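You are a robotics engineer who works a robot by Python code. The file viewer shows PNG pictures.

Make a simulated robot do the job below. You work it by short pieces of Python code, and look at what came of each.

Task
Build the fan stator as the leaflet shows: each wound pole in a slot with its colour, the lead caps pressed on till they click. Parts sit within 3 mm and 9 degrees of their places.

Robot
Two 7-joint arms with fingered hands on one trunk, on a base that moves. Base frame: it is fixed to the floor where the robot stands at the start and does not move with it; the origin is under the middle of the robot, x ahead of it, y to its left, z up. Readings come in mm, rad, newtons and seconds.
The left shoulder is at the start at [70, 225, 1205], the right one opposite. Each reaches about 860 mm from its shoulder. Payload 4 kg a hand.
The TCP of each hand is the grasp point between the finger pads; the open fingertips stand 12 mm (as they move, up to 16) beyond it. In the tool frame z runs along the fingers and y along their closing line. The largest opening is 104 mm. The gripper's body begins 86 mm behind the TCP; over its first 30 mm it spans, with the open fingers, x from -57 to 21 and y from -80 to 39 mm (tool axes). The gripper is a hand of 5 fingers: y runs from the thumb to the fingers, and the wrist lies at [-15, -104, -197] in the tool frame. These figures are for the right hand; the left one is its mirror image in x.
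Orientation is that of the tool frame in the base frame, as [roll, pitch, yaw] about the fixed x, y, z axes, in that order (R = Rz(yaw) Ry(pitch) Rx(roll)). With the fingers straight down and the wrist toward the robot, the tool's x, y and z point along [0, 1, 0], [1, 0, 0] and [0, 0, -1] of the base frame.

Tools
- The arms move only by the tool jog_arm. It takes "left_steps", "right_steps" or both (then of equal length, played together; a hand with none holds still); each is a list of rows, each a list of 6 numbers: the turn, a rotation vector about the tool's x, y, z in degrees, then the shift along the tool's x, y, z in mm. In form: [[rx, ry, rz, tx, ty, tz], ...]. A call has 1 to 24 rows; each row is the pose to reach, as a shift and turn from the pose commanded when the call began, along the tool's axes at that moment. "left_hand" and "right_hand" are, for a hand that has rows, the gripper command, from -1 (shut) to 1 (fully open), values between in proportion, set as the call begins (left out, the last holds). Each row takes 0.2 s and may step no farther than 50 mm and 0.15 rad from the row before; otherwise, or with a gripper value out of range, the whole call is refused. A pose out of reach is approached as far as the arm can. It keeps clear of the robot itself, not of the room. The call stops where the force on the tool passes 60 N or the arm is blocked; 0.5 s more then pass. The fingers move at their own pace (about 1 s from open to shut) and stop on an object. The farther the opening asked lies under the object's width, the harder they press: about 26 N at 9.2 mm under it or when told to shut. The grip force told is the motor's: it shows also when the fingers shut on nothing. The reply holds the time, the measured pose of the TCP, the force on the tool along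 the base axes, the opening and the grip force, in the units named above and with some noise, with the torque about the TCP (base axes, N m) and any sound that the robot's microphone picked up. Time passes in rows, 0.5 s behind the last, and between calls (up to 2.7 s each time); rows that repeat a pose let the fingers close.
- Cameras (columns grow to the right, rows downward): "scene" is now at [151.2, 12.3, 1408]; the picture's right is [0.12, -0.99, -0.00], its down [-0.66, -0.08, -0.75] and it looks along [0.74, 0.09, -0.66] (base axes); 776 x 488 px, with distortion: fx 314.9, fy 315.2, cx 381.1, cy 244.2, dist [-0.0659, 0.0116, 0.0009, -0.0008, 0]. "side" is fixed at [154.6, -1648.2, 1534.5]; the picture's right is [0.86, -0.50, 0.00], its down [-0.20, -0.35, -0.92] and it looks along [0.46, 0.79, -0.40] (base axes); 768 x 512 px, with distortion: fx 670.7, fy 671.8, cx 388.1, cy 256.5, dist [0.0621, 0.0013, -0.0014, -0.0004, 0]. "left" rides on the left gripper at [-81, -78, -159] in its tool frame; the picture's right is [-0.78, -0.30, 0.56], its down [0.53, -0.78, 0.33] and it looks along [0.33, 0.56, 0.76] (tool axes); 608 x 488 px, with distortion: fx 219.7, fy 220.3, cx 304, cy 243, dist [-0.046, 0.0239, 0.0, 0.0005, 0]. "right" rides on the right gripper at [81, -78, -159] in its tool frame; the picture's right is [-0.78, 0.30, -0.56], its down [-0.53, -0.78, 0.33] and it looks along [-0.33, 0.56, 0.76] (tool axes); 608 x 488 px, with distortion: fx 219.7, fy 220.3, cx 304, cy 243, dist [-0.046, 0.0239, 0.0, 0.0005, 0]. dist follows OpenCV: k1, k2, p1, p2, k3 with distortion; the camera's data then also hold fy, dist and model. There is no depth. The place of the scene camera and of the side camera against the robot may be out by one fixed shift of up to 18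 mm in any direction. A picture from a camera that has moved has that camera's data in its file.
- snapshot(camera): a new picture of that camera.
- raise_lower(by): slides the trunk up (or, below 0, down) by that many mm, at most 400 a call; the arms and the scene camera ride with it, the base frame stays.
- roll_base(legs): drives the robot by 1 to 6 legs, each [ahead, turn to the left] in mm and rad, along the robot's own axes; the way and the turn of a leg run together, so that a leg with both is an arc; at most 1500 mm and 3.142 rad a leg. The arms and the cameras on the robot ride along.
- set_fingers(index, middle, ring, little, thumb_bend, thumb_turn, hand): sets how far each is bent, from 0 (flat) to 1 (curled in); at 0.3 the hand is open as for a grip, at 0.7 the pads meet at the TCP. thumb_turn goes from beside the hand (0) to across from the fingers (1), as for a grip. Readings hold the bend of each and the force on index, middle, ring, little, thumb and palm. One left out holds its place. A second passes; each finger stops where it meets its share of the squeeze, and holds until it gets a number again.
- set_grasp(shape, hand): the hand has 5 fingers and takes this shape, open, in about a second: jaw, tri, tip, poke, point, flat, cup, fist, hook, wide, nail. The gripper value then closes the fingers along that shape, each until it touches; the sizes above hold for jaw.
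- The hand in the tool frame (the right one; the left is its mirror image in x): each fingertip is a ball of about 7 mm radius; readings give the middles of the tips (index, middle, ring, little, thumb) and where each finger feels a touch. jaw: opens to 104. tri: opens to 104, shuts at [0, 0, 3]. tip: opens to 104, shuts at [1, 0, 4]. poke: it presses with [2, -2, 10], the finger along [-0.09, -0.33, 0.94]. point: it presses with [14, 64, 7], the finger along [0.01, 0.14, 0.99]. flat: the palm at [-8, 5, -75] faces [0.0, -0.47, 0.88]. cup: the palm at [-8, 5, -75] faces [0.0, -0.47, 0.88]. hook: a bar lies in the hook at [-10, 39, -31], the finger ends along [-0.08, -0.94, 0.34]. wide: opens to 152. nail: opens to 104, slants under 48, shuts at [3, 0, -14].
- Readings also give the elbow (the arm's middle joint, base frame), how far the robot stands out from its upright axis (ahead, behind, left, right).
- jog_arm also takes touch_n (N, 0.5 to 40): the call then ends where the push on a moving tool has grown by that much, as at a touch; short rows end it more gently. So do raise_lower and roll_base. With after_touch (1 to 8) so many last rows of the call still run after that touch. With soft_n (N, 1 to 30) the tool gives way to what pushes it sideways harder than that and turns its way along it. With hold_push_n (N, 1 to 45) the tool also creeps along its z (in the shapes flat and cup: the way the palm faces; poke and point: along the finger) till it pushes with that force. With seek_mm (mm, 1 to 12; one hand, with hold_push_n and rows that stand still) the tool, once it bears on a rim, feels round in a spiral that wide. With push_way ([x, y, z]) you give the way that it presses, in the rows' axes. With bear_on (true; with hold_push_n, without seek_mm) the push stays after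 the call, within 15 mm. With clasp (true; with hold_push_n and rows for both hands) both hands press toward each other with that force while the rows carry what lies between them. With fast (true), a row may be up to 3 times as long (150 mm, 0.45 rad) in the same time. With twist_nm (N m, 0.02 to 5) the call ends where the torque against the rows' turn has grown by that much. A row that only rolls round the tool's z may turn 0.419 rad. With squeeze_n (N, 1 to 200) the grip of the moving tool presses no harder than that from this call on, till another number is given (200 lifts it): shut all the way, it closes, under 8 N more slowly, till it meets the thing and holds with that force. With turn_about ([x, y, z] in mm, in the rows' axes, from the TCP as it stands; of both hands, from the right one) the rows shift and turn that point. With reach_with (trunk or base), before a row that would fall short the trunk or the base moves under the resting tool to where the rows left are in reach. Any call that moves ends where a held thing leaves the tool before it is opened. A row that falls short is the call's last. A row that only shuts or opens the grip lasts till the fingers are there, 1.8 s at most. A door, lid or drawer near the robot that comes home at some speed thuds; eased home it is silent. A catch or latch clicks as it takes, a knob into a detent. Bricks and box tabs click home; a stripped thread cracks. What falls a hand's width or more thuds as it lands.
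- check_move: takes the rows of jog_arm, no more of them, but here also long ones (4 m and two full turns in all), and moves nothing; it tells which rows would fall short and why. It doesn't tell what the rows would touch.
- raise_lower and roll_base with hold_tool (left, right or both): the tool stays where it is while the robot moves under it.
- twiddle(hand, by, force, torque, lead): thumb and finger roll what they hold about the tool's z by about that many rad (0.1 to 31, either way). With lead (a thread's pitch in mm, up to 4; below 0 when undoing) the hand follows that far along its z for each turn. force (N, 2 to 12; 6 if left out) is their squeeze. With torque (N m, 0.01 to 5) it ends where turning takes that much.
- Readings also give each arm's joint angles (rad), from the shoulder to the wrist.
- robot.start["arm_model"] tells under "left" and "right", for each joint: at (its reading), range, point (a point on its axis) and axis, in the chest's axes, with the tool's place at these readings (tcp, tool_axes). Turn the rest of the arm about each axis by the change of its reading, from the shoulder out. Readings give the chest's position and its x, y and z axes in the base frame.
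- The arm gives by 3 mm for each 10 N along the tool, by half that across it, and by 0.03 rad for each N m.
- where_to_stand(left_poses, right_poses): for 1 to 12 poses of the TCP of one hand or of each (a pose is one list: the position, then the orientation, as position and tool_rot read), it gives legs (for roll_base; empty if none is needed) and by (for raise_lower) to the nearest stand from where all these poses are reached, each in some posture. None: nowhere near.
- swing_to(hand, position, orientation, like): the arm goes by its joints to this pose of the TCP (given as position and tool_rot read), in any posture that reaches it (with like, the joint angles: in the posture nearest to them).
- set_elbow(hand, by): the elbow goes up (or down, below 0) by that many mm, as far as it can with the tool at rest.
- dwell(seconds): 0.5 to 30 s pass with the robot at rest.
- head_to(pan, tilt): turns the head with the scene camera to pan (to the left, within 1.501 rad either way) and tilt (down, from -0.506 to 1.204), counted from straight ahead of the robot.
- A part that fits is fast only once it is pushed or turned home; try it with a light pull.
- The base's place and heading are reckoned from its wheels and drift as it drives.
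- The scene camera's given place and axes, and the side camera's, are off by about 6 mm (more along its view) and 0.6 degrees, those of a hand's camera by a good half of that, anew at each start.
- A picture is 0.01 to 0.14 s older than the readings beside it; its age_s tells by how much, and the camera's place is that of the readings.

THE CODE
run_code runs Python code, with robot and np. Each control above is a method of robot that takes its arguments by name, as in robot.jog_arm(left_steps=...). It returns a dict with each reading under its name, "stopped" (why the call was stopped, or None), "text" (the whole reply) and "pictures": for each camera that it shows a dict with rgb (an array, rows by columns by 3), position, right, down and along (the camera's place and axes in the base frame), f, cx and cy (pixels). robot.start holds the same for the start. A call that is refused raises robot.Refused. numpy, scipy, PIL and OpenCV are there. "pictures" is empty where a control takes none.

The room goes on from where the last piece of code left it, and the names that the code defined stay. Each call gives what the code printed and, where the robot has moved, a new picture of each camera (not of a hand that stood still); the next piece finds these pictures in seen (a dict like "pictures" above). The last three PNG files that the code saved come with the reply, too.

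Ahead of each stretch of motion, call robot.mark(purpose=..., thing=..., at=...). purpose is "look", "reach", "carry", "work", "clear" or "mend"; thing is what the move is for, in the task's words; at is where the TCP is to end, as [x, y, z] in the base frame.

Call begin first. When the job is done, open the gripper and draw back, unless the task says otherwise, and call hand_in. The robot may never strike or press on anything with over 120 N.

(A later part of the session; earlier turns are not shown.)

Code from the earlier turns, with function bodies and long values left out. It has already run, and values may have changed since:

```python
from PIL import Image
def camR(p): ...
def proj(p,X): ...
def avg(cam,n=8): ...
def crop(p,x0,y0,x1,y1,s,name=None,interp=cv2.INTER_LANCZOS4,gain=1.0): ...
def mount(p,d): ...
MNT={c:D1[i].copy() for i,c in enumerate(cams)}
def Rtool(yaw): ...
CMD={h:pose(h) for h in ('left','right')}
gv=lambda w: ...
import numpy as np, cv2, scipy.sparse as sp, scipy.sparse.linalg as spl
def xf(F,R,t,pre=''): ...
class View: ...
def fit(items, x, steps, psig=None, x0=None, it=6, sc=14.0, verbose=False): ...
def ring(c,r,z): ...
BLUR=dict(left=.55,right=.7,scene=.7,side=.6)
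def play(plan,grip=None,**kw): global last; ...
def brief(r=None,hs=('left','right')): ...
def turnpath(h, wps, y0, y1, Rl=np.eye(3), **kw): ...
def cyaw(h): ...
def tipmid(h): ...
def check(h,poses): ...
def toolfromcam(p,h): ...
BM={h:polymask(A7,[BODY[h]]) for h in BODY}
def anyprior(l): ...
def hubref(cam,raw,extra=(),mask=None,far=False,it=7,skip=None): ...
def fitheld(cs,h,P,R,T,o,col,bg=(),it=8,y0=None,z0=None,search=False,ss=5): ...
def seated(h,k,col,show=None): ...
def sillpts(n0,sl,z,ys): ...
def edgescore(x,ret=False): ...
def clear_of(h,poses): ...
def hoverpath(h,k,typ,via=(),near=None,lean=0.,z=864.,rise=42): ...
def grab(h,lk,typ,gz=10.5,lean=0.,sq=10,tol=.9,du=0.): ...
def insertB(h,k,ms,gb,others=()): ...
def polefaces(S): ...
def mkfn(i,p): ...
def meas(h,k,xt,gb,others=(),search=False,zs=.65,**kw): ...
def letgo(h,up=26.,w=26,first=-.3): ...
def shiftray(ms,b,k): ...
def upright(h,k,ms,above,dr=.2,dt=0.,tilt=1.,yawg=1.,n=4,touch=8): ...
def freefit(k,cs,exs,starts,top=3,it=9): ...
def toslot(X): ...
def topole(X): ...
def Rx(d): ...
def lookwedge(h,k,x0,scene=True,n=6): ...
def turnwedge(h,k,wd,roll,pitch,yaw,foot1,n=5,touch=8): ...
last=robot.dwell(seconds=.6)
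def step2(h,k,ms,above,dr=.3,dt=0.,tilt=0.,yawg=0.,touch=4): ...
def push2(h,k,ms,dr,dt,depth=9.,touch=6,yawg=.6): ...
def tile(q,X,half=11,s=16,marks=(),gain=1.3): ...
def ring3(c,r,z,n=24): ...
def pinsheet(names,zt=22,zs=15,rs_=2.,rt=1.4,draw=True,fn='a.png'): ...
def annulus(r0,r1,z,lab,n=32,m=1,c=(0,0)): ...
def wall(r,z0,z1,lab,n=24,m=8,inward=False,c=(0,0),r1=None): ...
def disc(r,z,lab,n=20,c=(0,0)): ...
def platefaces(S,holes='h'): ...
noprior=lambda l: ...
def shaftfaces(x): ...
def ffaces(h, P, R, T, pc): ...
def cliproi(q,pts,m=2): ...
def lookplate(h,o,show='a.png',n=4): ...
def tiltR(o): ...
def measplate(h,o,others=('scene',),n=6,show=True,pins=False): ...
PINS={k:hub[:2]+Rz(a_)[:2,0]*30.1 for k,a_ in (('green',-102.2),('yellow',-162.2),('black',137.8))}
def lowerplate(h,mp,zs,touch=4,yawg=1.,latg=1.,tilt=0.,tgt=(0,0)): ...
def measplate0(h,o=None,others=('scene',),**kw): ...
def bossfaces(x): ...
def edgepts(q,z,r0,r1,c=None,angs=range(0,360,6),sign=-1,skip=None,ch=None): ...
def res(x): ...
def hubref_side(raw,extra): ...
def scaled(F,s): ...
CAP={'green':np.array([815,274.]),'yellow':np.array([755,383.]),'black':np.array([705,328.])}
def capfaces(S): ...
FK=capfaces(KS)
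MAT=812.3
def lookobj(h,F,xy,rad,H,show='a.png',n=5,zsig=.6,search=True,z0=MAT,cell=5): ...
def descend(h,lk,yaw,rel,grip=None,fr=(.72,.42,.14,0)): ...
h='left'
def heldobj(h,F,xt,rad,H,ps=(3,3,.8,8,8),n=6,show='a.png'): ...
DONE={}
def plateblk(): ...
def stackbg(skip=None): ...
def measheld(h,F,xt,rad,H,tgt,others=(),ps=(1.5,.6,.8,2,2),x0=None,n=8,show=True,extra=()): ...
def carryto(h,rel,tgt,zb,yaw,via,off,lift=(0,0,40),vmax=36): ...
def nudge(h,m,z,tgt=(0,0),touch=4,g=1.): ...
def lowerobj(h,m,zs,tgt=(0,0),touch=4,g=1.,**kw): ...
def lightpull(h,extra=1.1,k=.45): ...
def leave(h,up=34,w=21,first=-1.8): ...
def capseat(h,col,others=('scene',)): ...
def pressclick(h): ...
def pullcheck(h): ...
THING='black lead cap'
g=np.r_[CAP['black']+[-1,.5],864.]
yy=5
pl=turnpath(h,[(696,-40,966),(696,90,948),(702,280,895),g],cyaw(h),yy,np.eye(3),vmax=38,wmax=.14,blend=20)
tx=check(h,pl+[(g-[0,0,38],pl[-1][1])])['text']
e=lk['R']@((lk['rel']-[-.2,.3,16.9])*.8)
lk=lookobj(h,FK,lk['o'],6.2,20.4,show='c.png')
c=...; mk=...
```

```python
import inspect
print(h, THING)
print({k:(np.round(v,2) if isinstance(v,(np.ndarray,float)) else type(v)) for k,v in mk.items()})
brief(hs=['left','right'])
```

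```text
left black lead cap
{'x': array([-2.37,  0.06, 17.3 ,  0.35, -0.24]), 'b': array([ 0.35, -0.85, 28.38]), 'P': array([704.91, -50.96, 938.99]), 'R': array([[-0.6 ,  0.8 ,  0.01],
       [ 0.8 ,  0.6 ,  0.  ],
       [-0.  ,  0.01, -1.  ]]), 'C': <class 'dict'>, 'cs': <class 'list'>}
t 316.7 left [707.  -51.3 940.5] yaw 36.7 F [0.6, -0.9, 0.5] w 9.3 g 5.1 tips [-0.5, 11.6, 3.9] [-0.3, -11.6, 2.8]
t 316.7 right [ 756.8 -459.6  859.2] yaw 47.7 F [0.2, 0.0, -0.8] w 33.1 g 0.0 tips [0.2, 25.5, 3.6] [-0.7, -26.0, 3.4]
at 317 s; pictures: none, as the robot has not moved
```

```python
robot.mark(purpose='work',thing=THING,at=[float(v) for v in CMD[h][0]+[-.3,.7,-19]])
lowerobj(h,mk,np.r_[26.5,24.5,np.arange(23,7,-1.4)],g=.85,touch=4.5)
print(last['text'][:300])
mk2=measheld(h,FK,mk['x'],6.2,20.4,PINS['black'],others=(),ps=(2,.8,1.5,3,3))
```

```text
t 320.1 left [706.2 -51.  923.3] yaw 36.5 F [0.2, 0.6, 2.6] w 9.4 g 9.2 tips [-0.5, 11.6, 3.9] [-0.4, -11.0, 1.2]
STOPPED: stopped in row 14 (left hand): the force on the tool changed by as much as was asked; the commanded pose now lies on the row's line, as far along as t
[7.7, 0.0, 0.0, 0.0, 7.8, 0.1] [[-1.9, 6.1, 3.9], None, None, None, [-2.0, -6.6, 3.5]] commanded height 11.2
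time: 320.1
left_position: [706.2, -51.0, 923.3]
left_tool_rot: [3.121, 0.0, 2.208]
left_contact_force: [0.2, 0.6, 2.6]
left_ft_torque: [0.02, 0.0, -0.01]
left_width: 9.4
left_grip_force: 9.2
left_shape: tip
left_bend: [0.67, 1.0, 1.0, 1.0, 0.66, 1.0]
left_finger forces: [7.7, 0.0, 0.0, 0.0, 7.8, 0.
hub err [ 1.53  0.23 -1.04 -0.01  0.25 -0.33] tool-cmd [ 0.6 -0.9 -3.1] in tool [-2.31  0.3  17.01] tipmid 0.3 cost [0.19] sd [0.53 0.51 1.02 1.94 1.48]
bottom centre from target [ 0.27 -0.61 10.57] tilt [-0.4 -0.3]
at 320 s; pictures: scene, left, side, a.png
```

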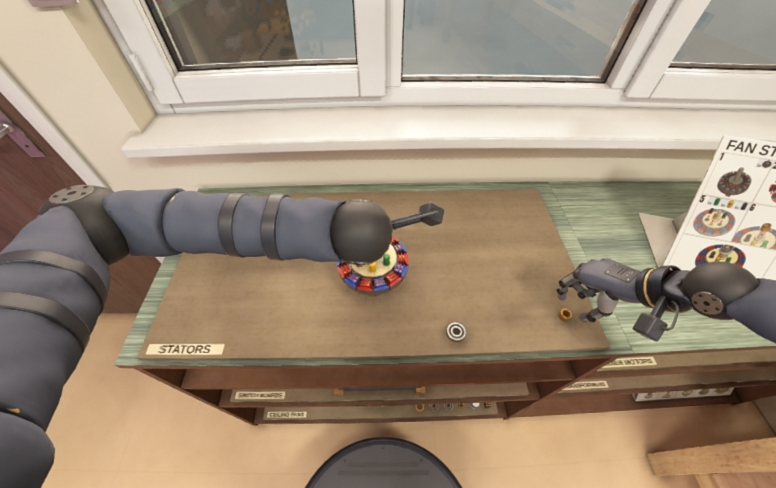

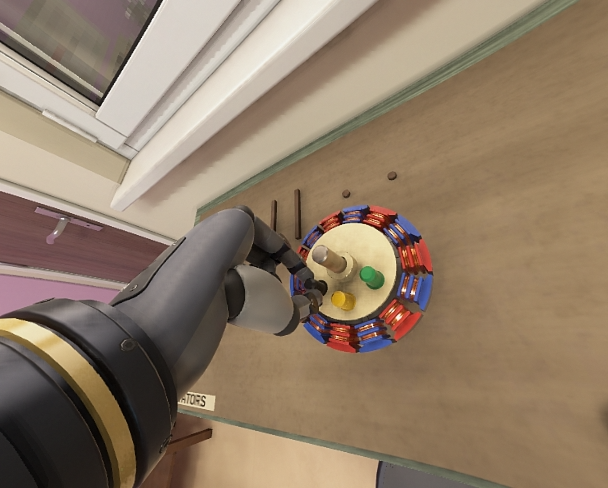

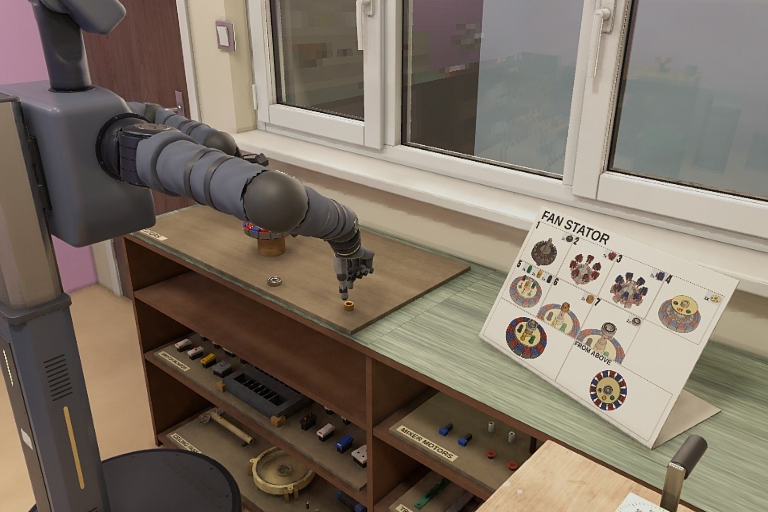

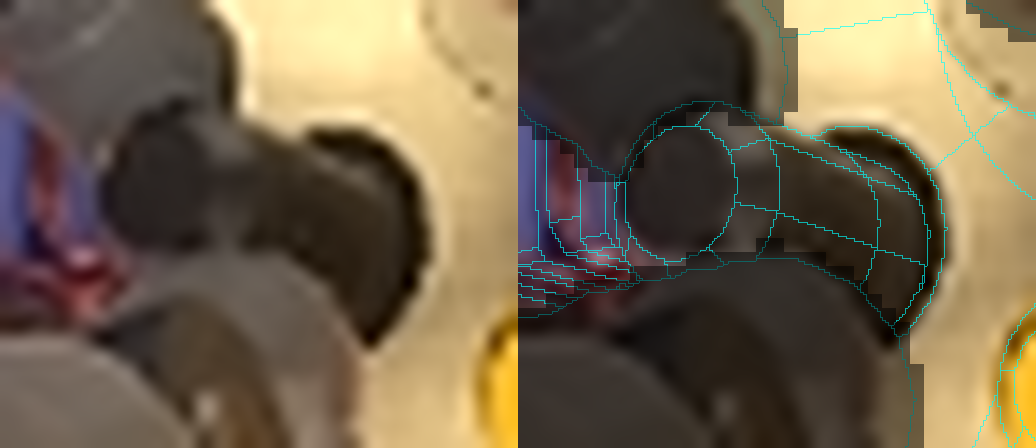

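```python
ok=pressclick(h); print(ok); print([l for l in last['text'].split('\n') if 'heard' in l or 'STOP' in l or 'stopped' in l]); print(last[h+'_finger forces'],last.get(h+'_touch'))
```

```text
t 322.5 left [706.8 -48.7 922.2] yaw 36.5 F [-2.2, 0.4, 4.8] w 9.2 g 13.3 tips [-1.4, 8.9, 2.8] [0.3, -10.7, 3.4]
STOPPED: stopped in row 8 (left hand): the force on the tool changed by as much as was asked; the commanded pose now lies on the row's line, as far along as th
  > heard: snap
True
['heard: snap', "stopped in row 8 (left hand): the force on the tool changed by as much as was asked; the commanded pose now lies on the row's line, as far along as the tool got"]
[11.3, 0.1, 0.1, 0.0, 12.7, 0.0] [[-1.8, 5.1, 2.6], None, None, None, [-0.8, -6.1, 3.2]]
at 323 s; pictures: scene, side
```

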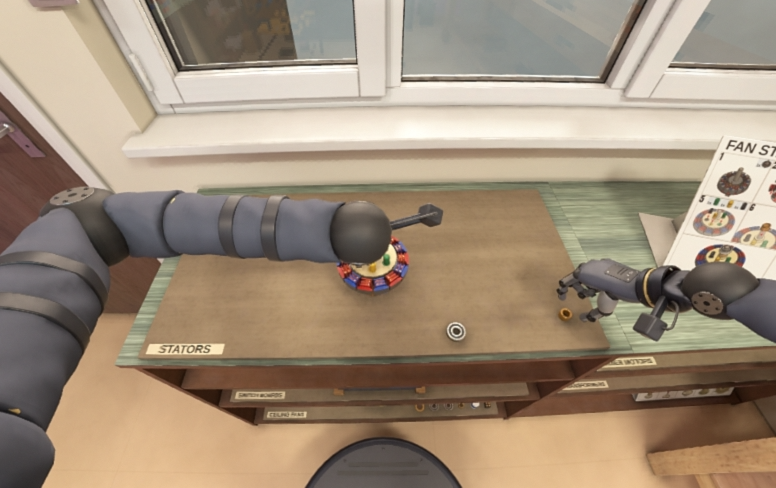

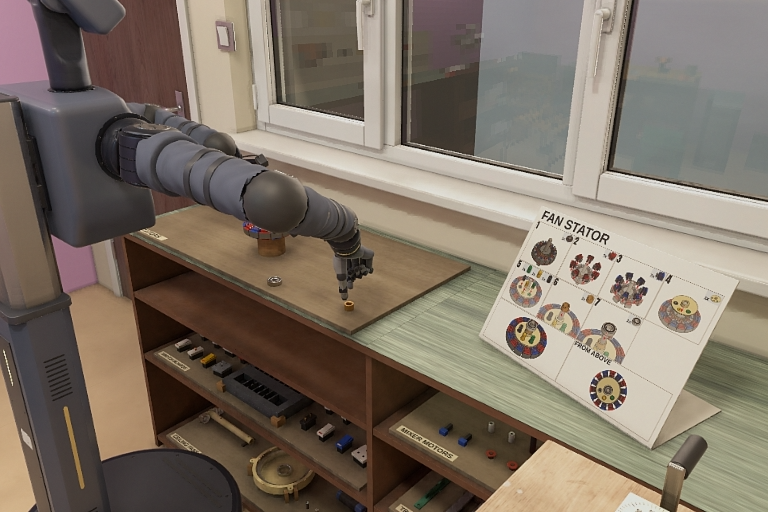

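```python
fz=pullcheck(h); print(fz,last[h+'_finger forces'],last.get(h+'_touch'))
```

```text
t 323.6 left [705.1 -49.9 922.9] yaw 36.7 F [-2.0, 1.2, -4.4] w 9.4 g 13.0 tips [-2.6, 9.2, 4.3] [-0.4, -11.3, 2.9]
-4.4 [10.7, 0.0, 0.0, 0.1, 11.4, 0.0] [[-2.6, 5.7, 3.6], None, None, None, [-2.0, -5.3, 2.8]]
at 324 s; pictures: scene, side
```

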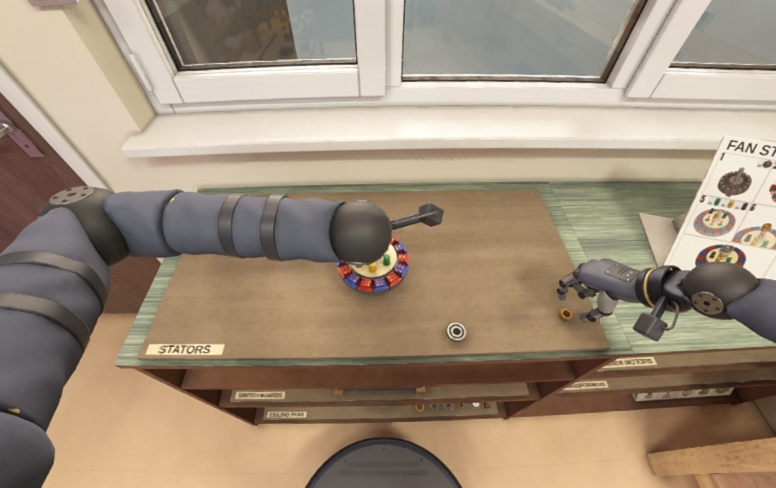

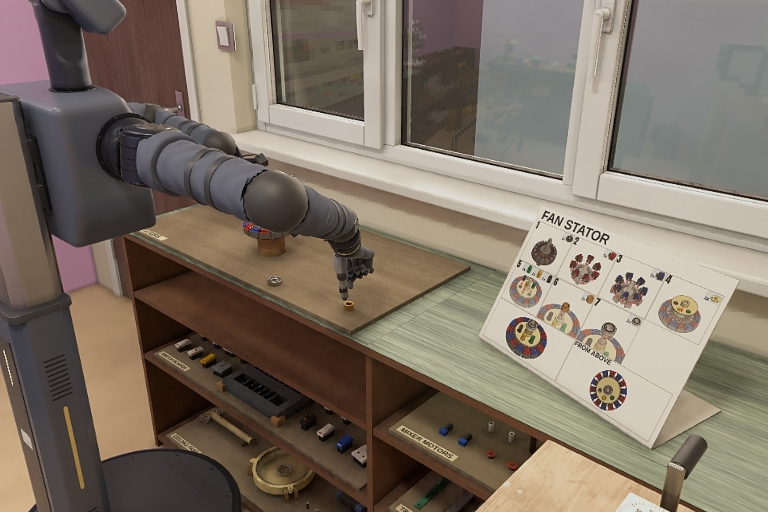

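```python
leave(h,w=17,first=-2.6)
mb=capseat(h,'black',others=())
print(DONE)
```

```text
t 325.1 left [705.8 -50.7 958.1] yaw 36.7 F [0.3, 0.0, 1.2] w 16.7 g 0.0 tips [0.7, 14.4, 3.4] [0.1, -15.8, 2.3]
hub err [ 0.84  0.85 -1.26  0.01  0.14 -0.27] tool-cmd [ 0.3 -1.5 -6.5] in tool [-1.38  0.3  52.63] tipmid -0.7 cost [0.28] sd [0.26 0.3  0.57 1.13 0.91]
bottom centre from target [-0.07 -0.32  9.94] tilt [-0.1 -0.5]
{'green': np.float64(10.213987714322684), 'yellow': np.float64(9.698349997357468), 'black': np.float64(9.944319235878083)}
at 325 s; pictures: scene, left, side, a.png
```

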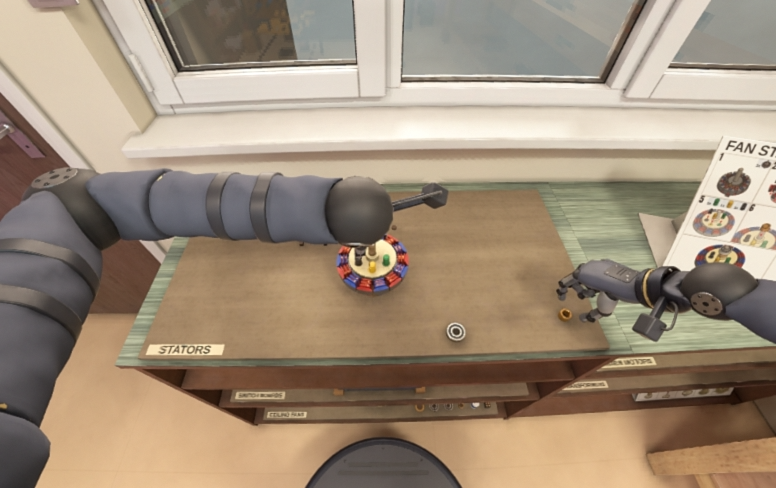

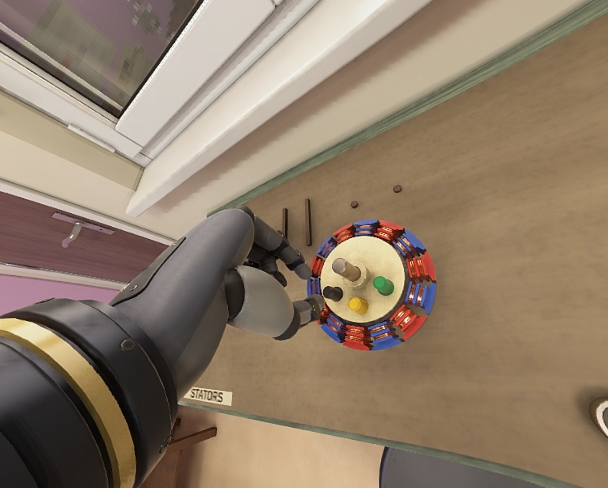

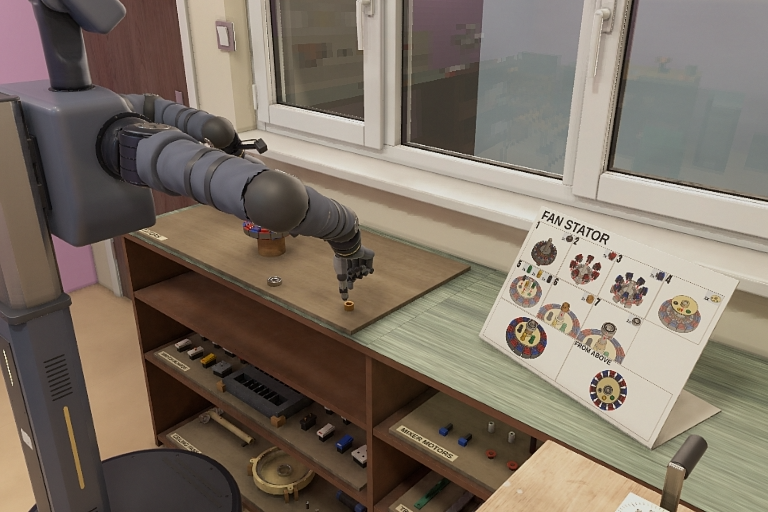

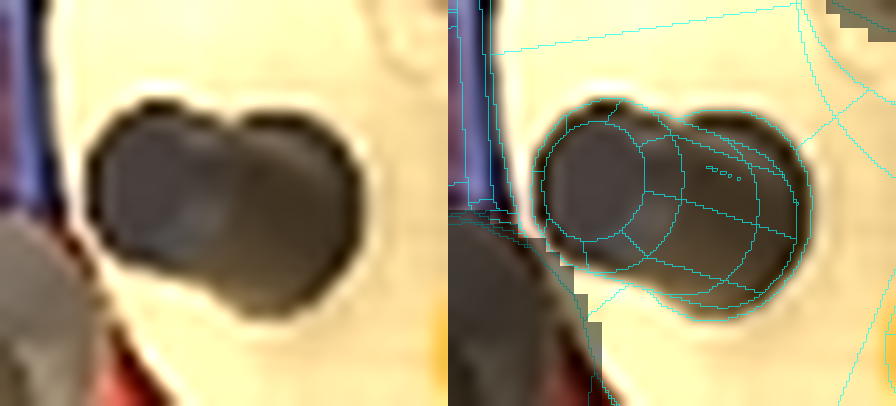

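```python
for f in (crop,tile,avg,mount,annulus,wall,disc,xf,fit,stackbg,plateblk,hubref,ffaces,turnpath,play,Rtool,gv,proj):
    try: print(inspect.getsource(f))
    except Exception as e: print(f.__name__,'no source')
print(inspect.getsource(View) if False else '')
rr=avg('right',8); pR=mount(rr,MNT['right'])
sc_=avg('scene',8); sd_=avg('side',8)
def zoom(p,c,w,s):
    im=Image.fromarray(np.clip(p['rgb'],0,255).astype(np.uint8)); return np.array(im.crop((int(c[0]-w),int(c[1]-w),int(c[0]+w),int(c[1]+w))).resize((2*w*s,2*w*s),Image.LANCZOS))
u=proj(pR,np.array([[755,-461,820.]]))[0]; print(u)
Image.fromarray(np.hstack([zoom(pR,u,25,10),zoom(sd_,(349,305),12,21)[:500,:500],zoom(sc_,(566,314),12,21)[:500,:500]])).save('a.png')
Image.fromarray(np.clip(sd_['rgb'],0,255).astype(np.uint8)).crop((495,265,650,420)).resize((1240,1240),Image.LANCZOS).save('b.png')
Image.fromarray(np.clip(pR['rgb'],0,255).astype(np.uint8)).resize((1216,976),Image.LANCZOS).save('c.png')
```

```text
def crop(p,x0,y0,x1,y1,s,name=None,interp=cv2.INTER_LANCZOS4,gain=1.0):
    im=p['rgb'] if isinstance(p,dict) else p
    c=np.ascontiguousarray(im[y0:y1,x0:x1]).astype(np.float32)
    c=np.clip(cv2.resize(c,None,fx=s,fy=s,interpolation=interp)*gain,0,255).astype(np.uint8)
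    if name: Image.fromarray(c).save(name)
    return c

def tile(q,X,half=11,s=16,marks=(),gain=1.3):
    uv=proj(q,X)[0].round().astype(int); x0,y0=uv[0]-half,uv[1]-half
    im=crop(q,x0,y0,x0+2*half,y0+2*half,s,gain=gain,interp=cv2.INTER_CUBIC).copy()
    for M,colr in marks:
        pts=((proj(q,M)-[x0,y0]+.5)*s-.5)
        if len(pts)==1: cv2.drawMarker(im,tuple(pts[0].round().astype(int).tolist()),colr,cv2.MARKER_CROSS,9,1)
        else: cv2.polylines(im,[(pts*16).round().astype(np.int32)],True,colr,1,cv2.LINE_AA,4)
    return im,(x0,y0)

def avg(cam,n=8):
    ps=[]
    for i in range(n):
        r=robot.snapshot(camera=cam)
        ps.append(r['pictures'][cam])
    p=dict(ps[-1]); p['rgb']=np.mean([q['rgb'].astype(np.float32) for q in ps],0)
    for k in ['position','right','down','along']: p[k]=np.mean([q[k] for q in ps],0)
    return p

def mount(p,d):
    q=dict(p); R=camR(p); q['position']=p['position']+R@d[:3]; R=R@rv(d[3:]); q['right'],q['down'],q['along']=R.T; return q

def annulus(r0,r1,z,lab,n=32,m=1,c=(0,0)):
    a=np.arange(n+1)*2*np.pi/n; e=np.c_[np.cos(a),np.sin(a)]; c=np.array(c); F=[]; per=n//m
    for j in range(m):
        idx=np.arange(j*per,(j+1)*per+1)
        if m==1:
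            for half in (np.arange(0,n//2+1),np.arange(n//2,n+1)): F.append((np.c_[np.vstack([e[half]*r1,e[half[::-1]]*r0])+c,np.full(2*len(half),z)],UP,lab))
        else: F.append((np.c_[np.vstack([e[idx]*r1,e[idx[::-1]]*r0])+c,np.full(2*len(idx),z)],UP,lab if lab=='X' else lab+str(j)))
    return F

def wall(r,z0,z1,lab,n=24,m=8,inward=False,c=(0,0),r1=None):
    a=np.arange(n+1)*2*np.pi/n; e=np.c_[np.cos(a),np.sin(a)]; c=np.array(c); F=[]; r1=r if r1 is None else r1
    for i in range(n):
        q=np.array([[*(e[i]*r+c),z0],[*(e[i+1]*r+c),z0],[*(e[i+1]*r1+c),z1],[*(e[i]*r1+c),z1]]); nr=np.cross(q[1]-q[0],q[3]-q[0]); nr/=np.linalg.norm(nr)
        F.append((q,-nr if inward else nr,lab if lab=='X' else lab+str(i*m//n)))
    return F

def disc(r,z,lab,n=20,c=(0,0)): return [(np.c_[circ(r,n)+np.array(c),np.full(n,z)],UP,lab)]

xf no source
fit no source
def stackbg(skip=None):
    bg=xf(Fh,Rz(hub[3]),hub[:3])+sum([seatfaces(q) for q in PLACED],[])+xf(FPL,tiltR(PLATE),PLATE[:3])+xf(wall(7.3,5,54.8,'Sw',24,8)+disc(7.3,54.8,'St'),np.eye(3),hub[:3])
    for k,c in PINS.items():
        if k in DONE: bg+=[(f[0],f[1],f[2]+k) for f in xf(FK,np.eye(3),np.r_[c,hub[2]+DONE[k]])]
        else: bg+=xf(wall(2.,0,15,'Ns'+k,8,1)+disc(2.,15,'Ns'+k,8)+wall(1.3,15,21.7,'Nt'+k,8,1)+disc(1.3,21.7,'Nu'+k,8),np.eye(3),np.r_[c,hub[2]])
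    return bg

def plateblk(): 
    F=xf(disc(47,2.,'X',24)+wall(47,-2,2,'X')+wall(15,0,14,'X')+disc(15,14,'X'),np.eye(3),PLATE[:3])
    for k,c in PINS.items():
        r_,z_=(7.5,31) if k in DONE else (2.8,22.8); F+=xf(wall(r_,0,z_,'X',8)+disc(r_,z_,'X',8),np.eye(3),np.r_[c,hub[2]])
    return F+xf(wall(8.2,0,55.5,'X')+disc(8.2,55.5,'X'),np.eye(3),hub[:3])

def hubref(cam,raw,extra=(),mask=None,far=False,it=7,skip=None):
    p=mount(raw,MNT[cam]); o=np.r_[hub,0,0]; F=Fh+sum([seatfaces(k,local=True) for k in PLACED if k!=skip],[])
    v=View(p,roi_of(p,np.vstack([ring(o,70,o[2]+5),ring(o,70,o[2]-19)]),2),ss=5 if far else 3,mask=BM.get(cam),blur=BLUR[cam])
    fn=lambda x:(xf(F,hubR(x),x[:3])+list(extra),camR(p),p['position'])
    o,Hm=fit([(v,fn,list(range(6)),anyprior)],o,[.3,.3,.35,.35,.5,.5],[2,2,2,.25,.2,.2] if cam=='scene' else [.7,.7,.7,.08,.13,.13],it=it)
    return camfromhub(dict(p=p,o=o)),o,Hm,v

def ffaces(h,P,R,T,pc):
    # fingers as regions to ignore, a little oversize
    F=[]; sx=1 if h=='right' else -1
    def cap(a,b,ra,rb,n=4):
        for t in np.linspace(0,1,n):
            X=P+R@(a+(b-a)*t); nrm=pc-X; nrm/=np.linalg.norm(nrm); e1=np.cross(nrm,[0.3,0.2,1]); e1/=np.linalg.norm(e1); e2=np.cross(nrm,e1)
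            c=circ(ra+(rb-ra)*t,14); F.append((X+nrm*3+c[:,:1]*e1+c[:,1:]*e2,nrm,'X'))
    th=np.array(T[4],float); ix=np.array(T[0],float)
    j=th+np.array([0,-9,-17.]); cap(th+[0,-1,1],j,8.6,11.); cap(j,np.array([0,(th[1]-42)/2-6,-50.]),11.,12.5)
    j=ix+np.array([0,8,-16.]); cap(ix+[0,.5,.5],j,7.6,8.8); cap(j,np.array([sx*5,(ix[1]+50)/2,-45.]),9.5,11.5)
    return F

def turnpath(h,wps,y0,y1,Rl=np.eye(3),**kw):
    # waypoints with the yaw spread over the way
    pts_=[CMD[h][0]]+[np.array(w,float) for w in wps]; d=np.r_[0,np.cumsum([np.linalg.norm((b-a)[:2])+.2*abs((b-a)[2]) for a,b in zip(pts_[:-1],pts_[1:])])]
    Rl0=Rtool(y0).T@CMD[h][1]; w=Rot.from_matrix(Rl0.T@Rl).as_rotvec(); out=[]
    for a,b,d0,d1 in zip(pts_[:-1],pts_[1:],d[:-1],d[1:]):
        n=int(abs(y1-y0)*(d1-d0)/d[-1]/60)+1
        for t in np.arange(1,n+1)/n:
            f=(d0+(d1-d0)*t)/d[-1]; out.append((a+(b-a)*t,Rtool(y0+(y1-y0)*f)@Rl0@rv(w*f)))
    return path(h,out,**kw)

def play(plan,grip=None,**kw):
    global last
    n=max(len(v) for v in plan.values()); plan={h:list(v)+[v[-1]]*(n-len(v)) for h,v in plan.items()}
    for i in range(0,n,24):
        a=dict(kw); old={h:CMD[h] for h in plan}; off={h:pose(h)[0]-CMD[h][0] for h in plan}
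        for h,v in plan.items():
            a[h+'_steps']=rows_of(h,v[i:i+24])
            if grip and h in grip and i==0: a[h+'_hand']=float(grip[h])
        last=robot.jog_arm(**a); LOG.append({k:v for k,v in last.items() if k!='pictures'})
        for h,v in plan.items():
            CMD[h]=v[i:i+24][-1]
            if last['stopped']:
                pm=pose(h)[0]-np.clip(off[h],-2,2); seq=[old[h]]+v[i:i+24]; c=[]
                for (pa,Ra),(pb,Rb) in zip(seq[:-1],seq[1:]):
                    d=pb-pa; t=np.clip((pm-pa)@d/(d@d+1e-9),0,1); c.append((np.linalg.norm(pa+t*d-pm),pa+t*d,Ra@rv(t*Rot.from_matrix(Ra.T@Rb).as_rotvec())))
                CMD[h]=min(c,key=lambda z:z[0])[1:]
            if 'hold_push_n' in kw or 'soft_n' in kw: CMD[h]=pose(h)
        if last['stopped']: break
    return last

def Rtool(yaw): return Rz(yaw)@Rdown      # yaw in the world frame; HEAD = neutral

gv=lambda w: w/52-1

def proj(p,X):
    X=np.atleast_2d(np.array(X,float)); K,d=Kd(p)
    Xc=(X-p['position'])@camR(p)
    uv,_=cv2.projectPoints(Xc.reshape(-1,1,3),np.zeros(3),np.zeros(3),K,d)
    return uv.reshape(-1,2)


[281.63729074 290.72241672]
at 325 s; pictures: a.png, b.png, c.png
```

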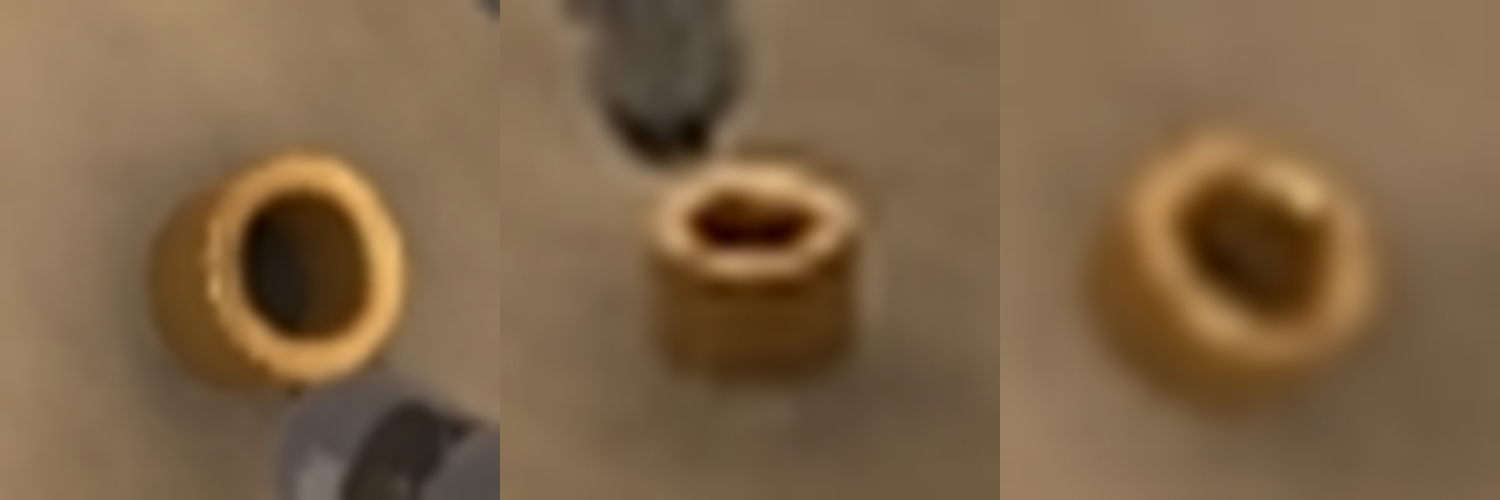

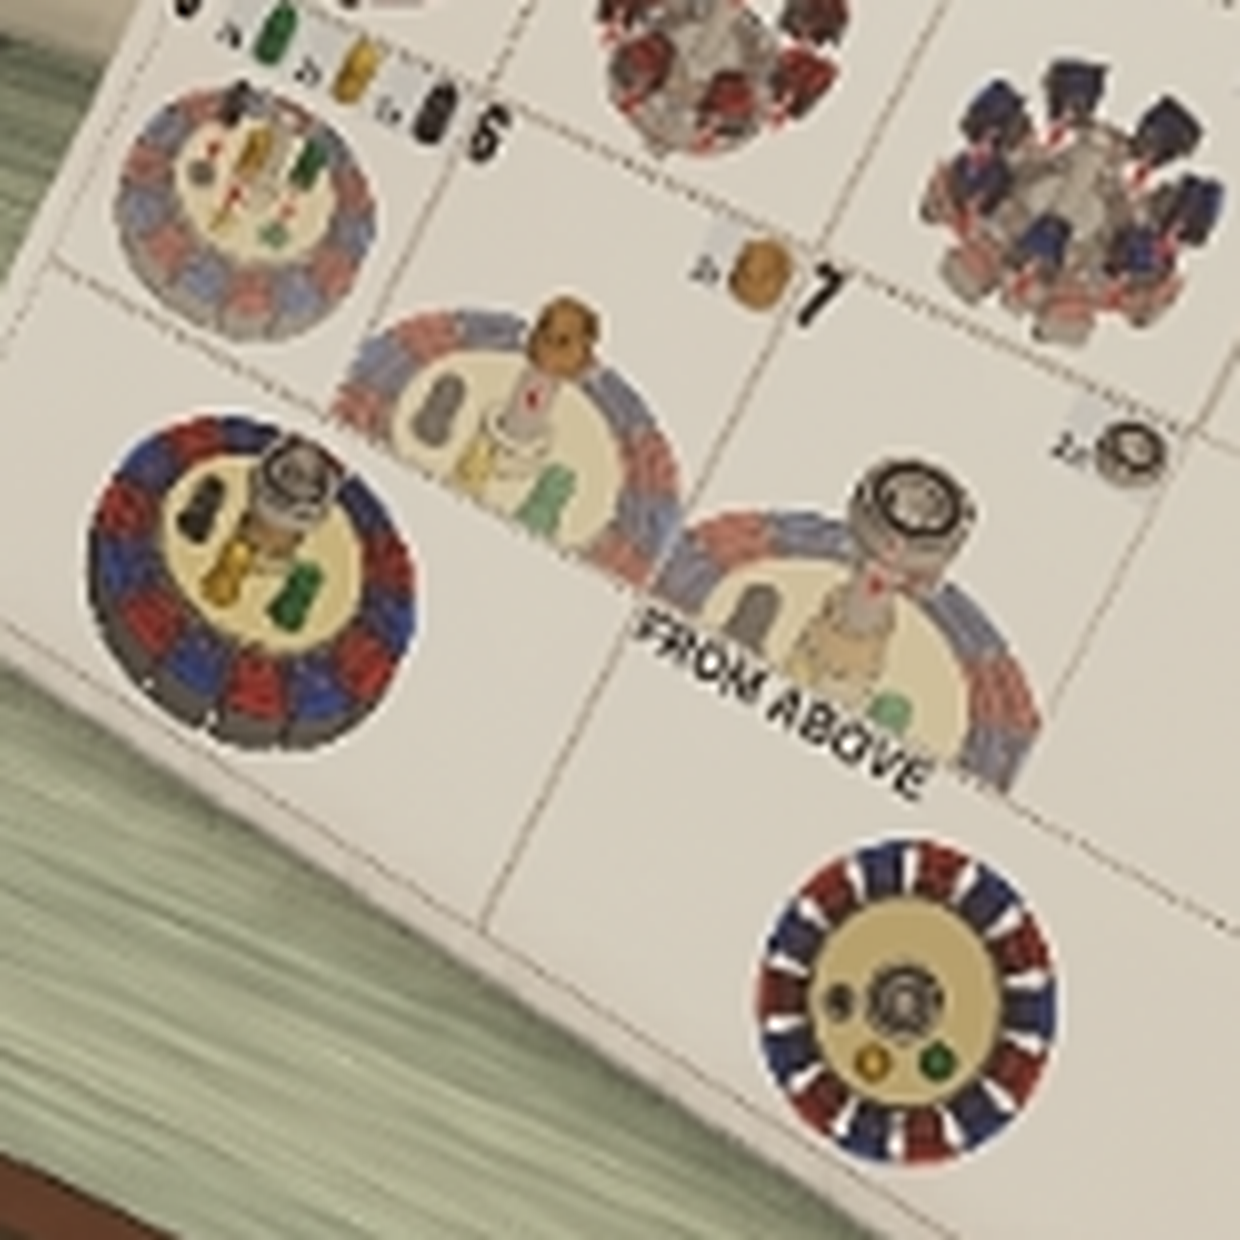

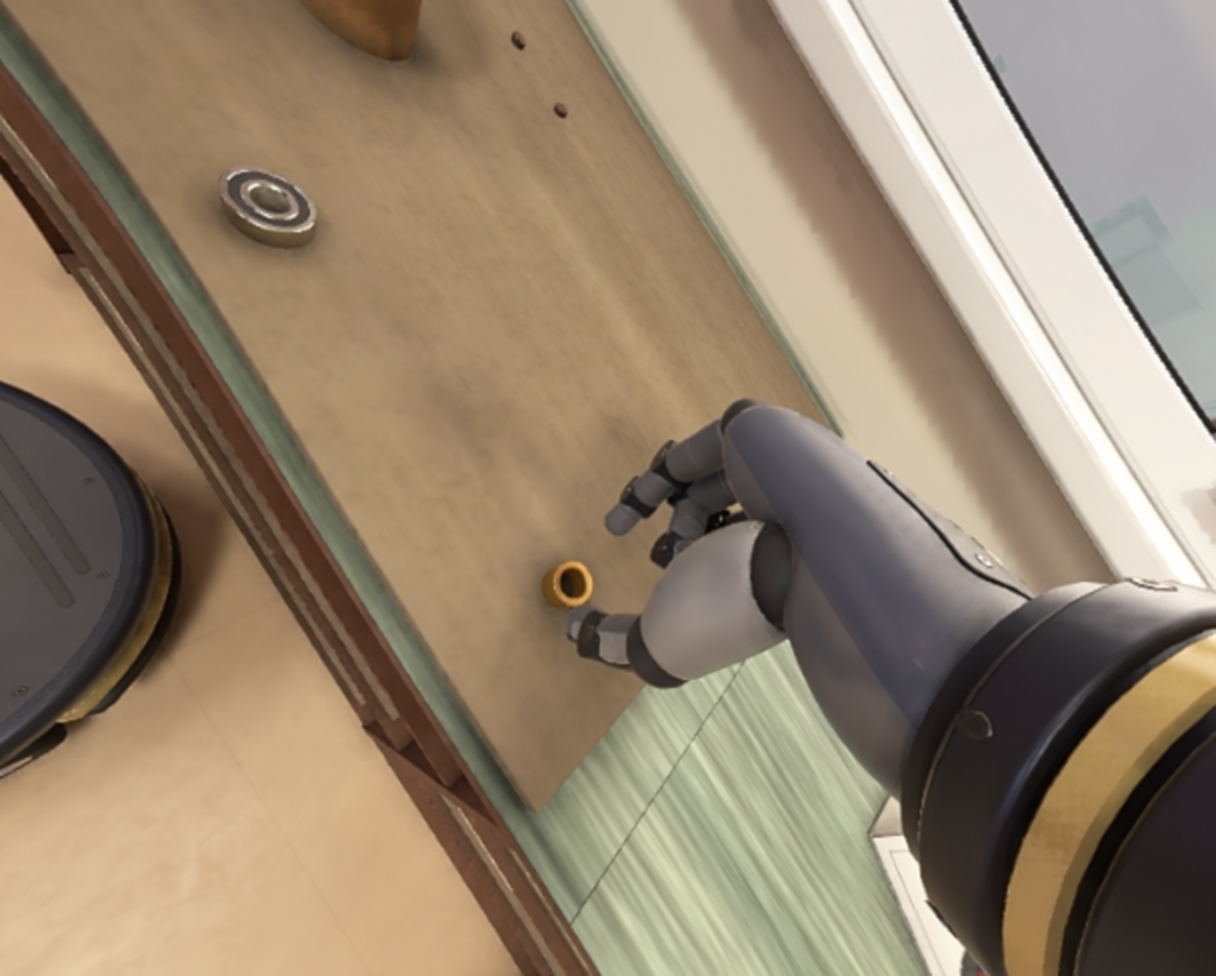

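```python
def spf(R_,r_,H_,c=.0):
    return wall(R_,0,H_,'Bw',32,8)+annulus(r_,R_,H_,'Bt',32,8)+wall(r_,0,H_,'Bi',32,8,inward=True)
h='right'; THING='brass spacer'
P,R=toolfromcam(pR,h); T=last[h+'_fingertips']; ex=ffaces(h,P,R,T,pR['position'])
o=np.r_[755,-461,MAT]
v=View(pR,cliproi(pR,np.vstack([ring(o,17,MAT),ring(o,17,MAT+16)])),ss=5,cell=5,blur=BLUR[h],mask=BM[h])
fn=lambda x:(xf(spf(*x[2:5]),np.eye(3),np.r_[x[:2],MAT])+ex,camR(pR),pR['position'])
best=[]
for du in (-3,-1.5,0,1.5,3):
    for dw in (-3,-1.5,0,1.5,3):
        q=np.r_[755+du,-461+dw,11,7.6,14]; v.solve(v.render(*fn(q)),noprior,25); best.append((v.cost,tuple(q)))
x0=np.array(min(best)[1]); print(x0)
xs,Hm=fit([(v,fn,list(range(5)),noprior)],x0,[.25]*5,[10,10,3,3,5],it=9,sc=20)
print(xs.round(2),np.sqrt(np.diag(np.linalg.inv(Hm))).round(2),v.cost,P.round(1))
Image.fromarray(np.hstack(v.show(14,1.3))).save('a.png')
# side camera for the height
q=mount(sd_,MNT['side']); o=np.r_[xs[:2],MAT]
print(proj(q,[o+[0,0,7]]))
v2=View(q,cliproi(q,np.vstack([ring(o,20,MAT-3),ring(o,20,MAT+17)])),ss=7,cell=5,blur=BLUR['side'],mask=None)
ex2=ffaces(h,P,R,T,q['position']); Rq=camR(q)
fn2=lambda x:(xf(spf(x[2],xs[3]*x[2]/xs[2],x[3]),np.eye(3),o+Rq[:,0]*x[0]+Rq[:,1]*x[1])+ex2,Rq,q['position'])
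best=[]
for du in np.arange(-8,9,2.):
    for dw in np.arange(-8,9,2.):
        z=np.r_[du,dw,xs[2],xs[4]]; v2.solve(v2.render(*fn2(z)),noprior,25); best.append((v2.cost,tuple(z)))
x2,Hm=fit([(v2,fn2,list(range(4)),noprior)],np.array(min(best)[1]),[.3]*4,[10,10,3,5],it=9,sc=20)
print(x2.round(2),np.sqrt(np.diag(np.linalg.inv(Hm))).round(2),v2.cost)
Image.fromarray(np.hstack(v2.show(24,1.3))).save('b.png')
```

```text
[ 756.5 -462.5   11.     7.6   14. ]
[ 756.53 -462.64   10.9     7.71   13.25] [0.38 0.1  0.16 0.1  0.65] 0.037513895882587224 [ 757.6 -461.   858.1]
[[350.97427642 306.70418817]]
[-6.16 -1.55 11.06 14.8 ] [0.92 1.34 0.87 1.76] 0.11488862636491144
at 325 s; pictures: a.png, b.png
```

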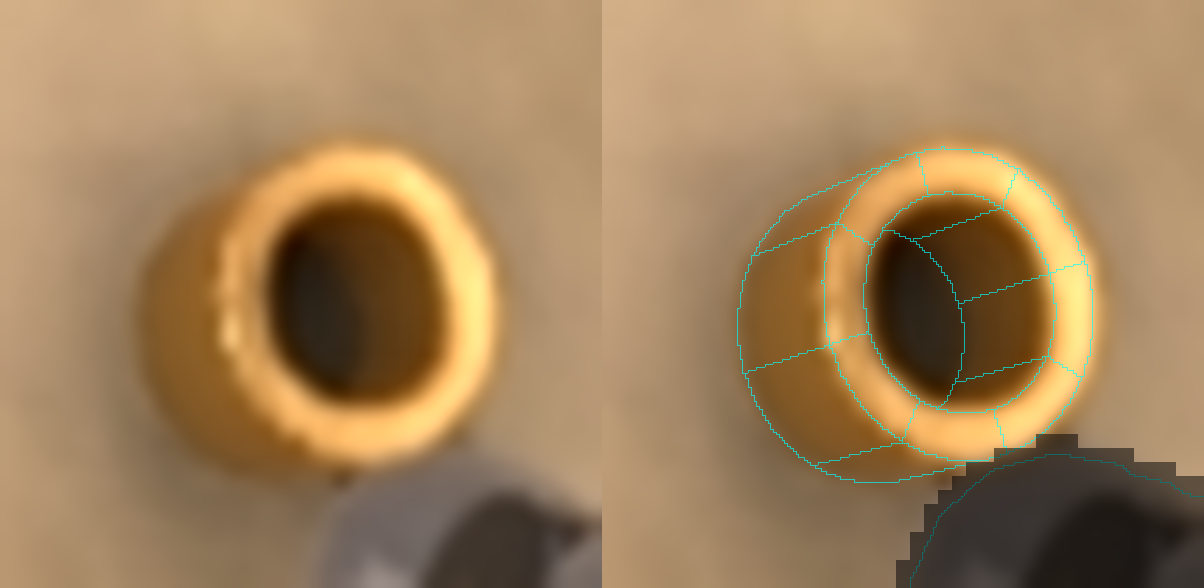

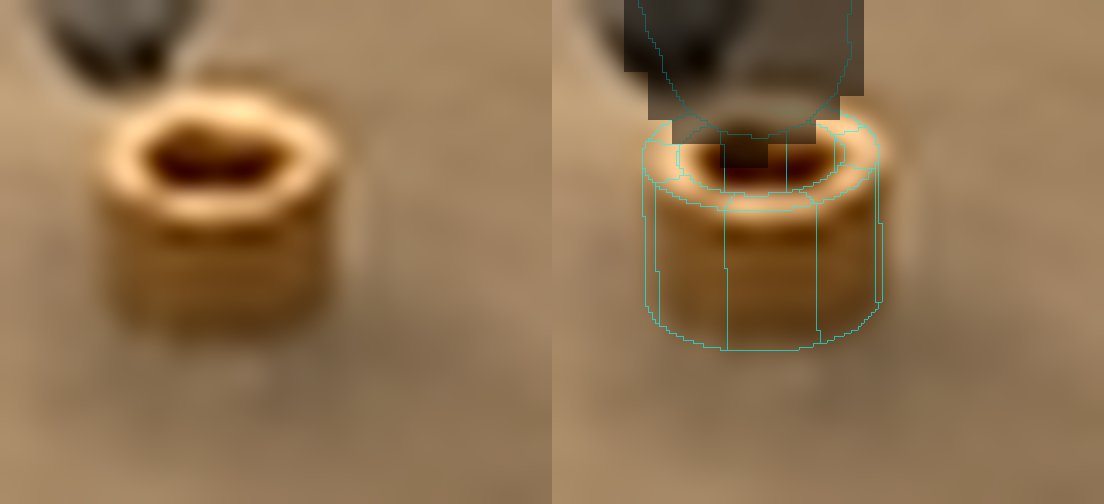

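```python
FS=spf(11.,7.65,14.)
tgL=np.array([760,115,960.])
pl=turnpath('left',[CMD['left'][0]+[0,22,14],tgL],cyaw('left'),-30,np.eye(3),vmax=38,wmax=.14,blend=12)
tx=check('left',pl)['text']; print(len(pl),tx[:200])
if tx.startswith('every'):
    robot.mark(purpose='clear',thing='black lead cap',at=[float(v) for v in tgL])
    play({'left':pl},{'left':gv(50)}); brief(hs=['left'])
    h='right'; lk=lookobj(h,FS,xs[:2],11,14,search=False,zsig=.5)
    descend(h,lk,47.8,(-.3,0,14.5))
    lk2=lookobj(h,FS,lk['o'][:2],11,14,search=False,zsig=.5,show='b.png'); print('tipmid',tipmid(h))
```

```text
clearance sill, shaft (128.7, 64.9)
10 every row is in reach
left fingertips at the last pose, as now bent (base frame): [[773.0, 108.0, 954.0], [759.0, 124.0, 1008.0], [766.0, 140.0, 1015.0], [770.0, 150.0, 1022.0], [746.0, 123.0, 955.0]]
t 327.5 left [759.7 115.4 958.3] yaw -29.2 F [-0.3, 0.2, -0.3] w 49.8 g 0.0 tips [-0.2, 32.4, 4.1] [-0.2, -33.0, 2.5]
at [ 756.04 -462.91  812.22] sd [0.27 0.11 0.44] cost 0.050 tool [ 757.7 -460.8  858.3] in tool [-0.26 -2.88 46.05]
t 328.6 right [ 756.4 -461.   827.8] yaw 47.7 F [-0.7, 1.2, -0.1] w 33.1 g 0.2 tips [0.2, 25.5, 3.6] [-0.7, -26.0, 3.4]
at [ 755.   -462.53  812.05] sd [0.35 0.14 0.45] cost 0.078 tool [ 755.8 -462.3  825.1] in tool [ 0.33 -0.76 13.02]
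tipmid -0.25
at 329 s; pictures: scene, right, left, side, a.png, b.png
```

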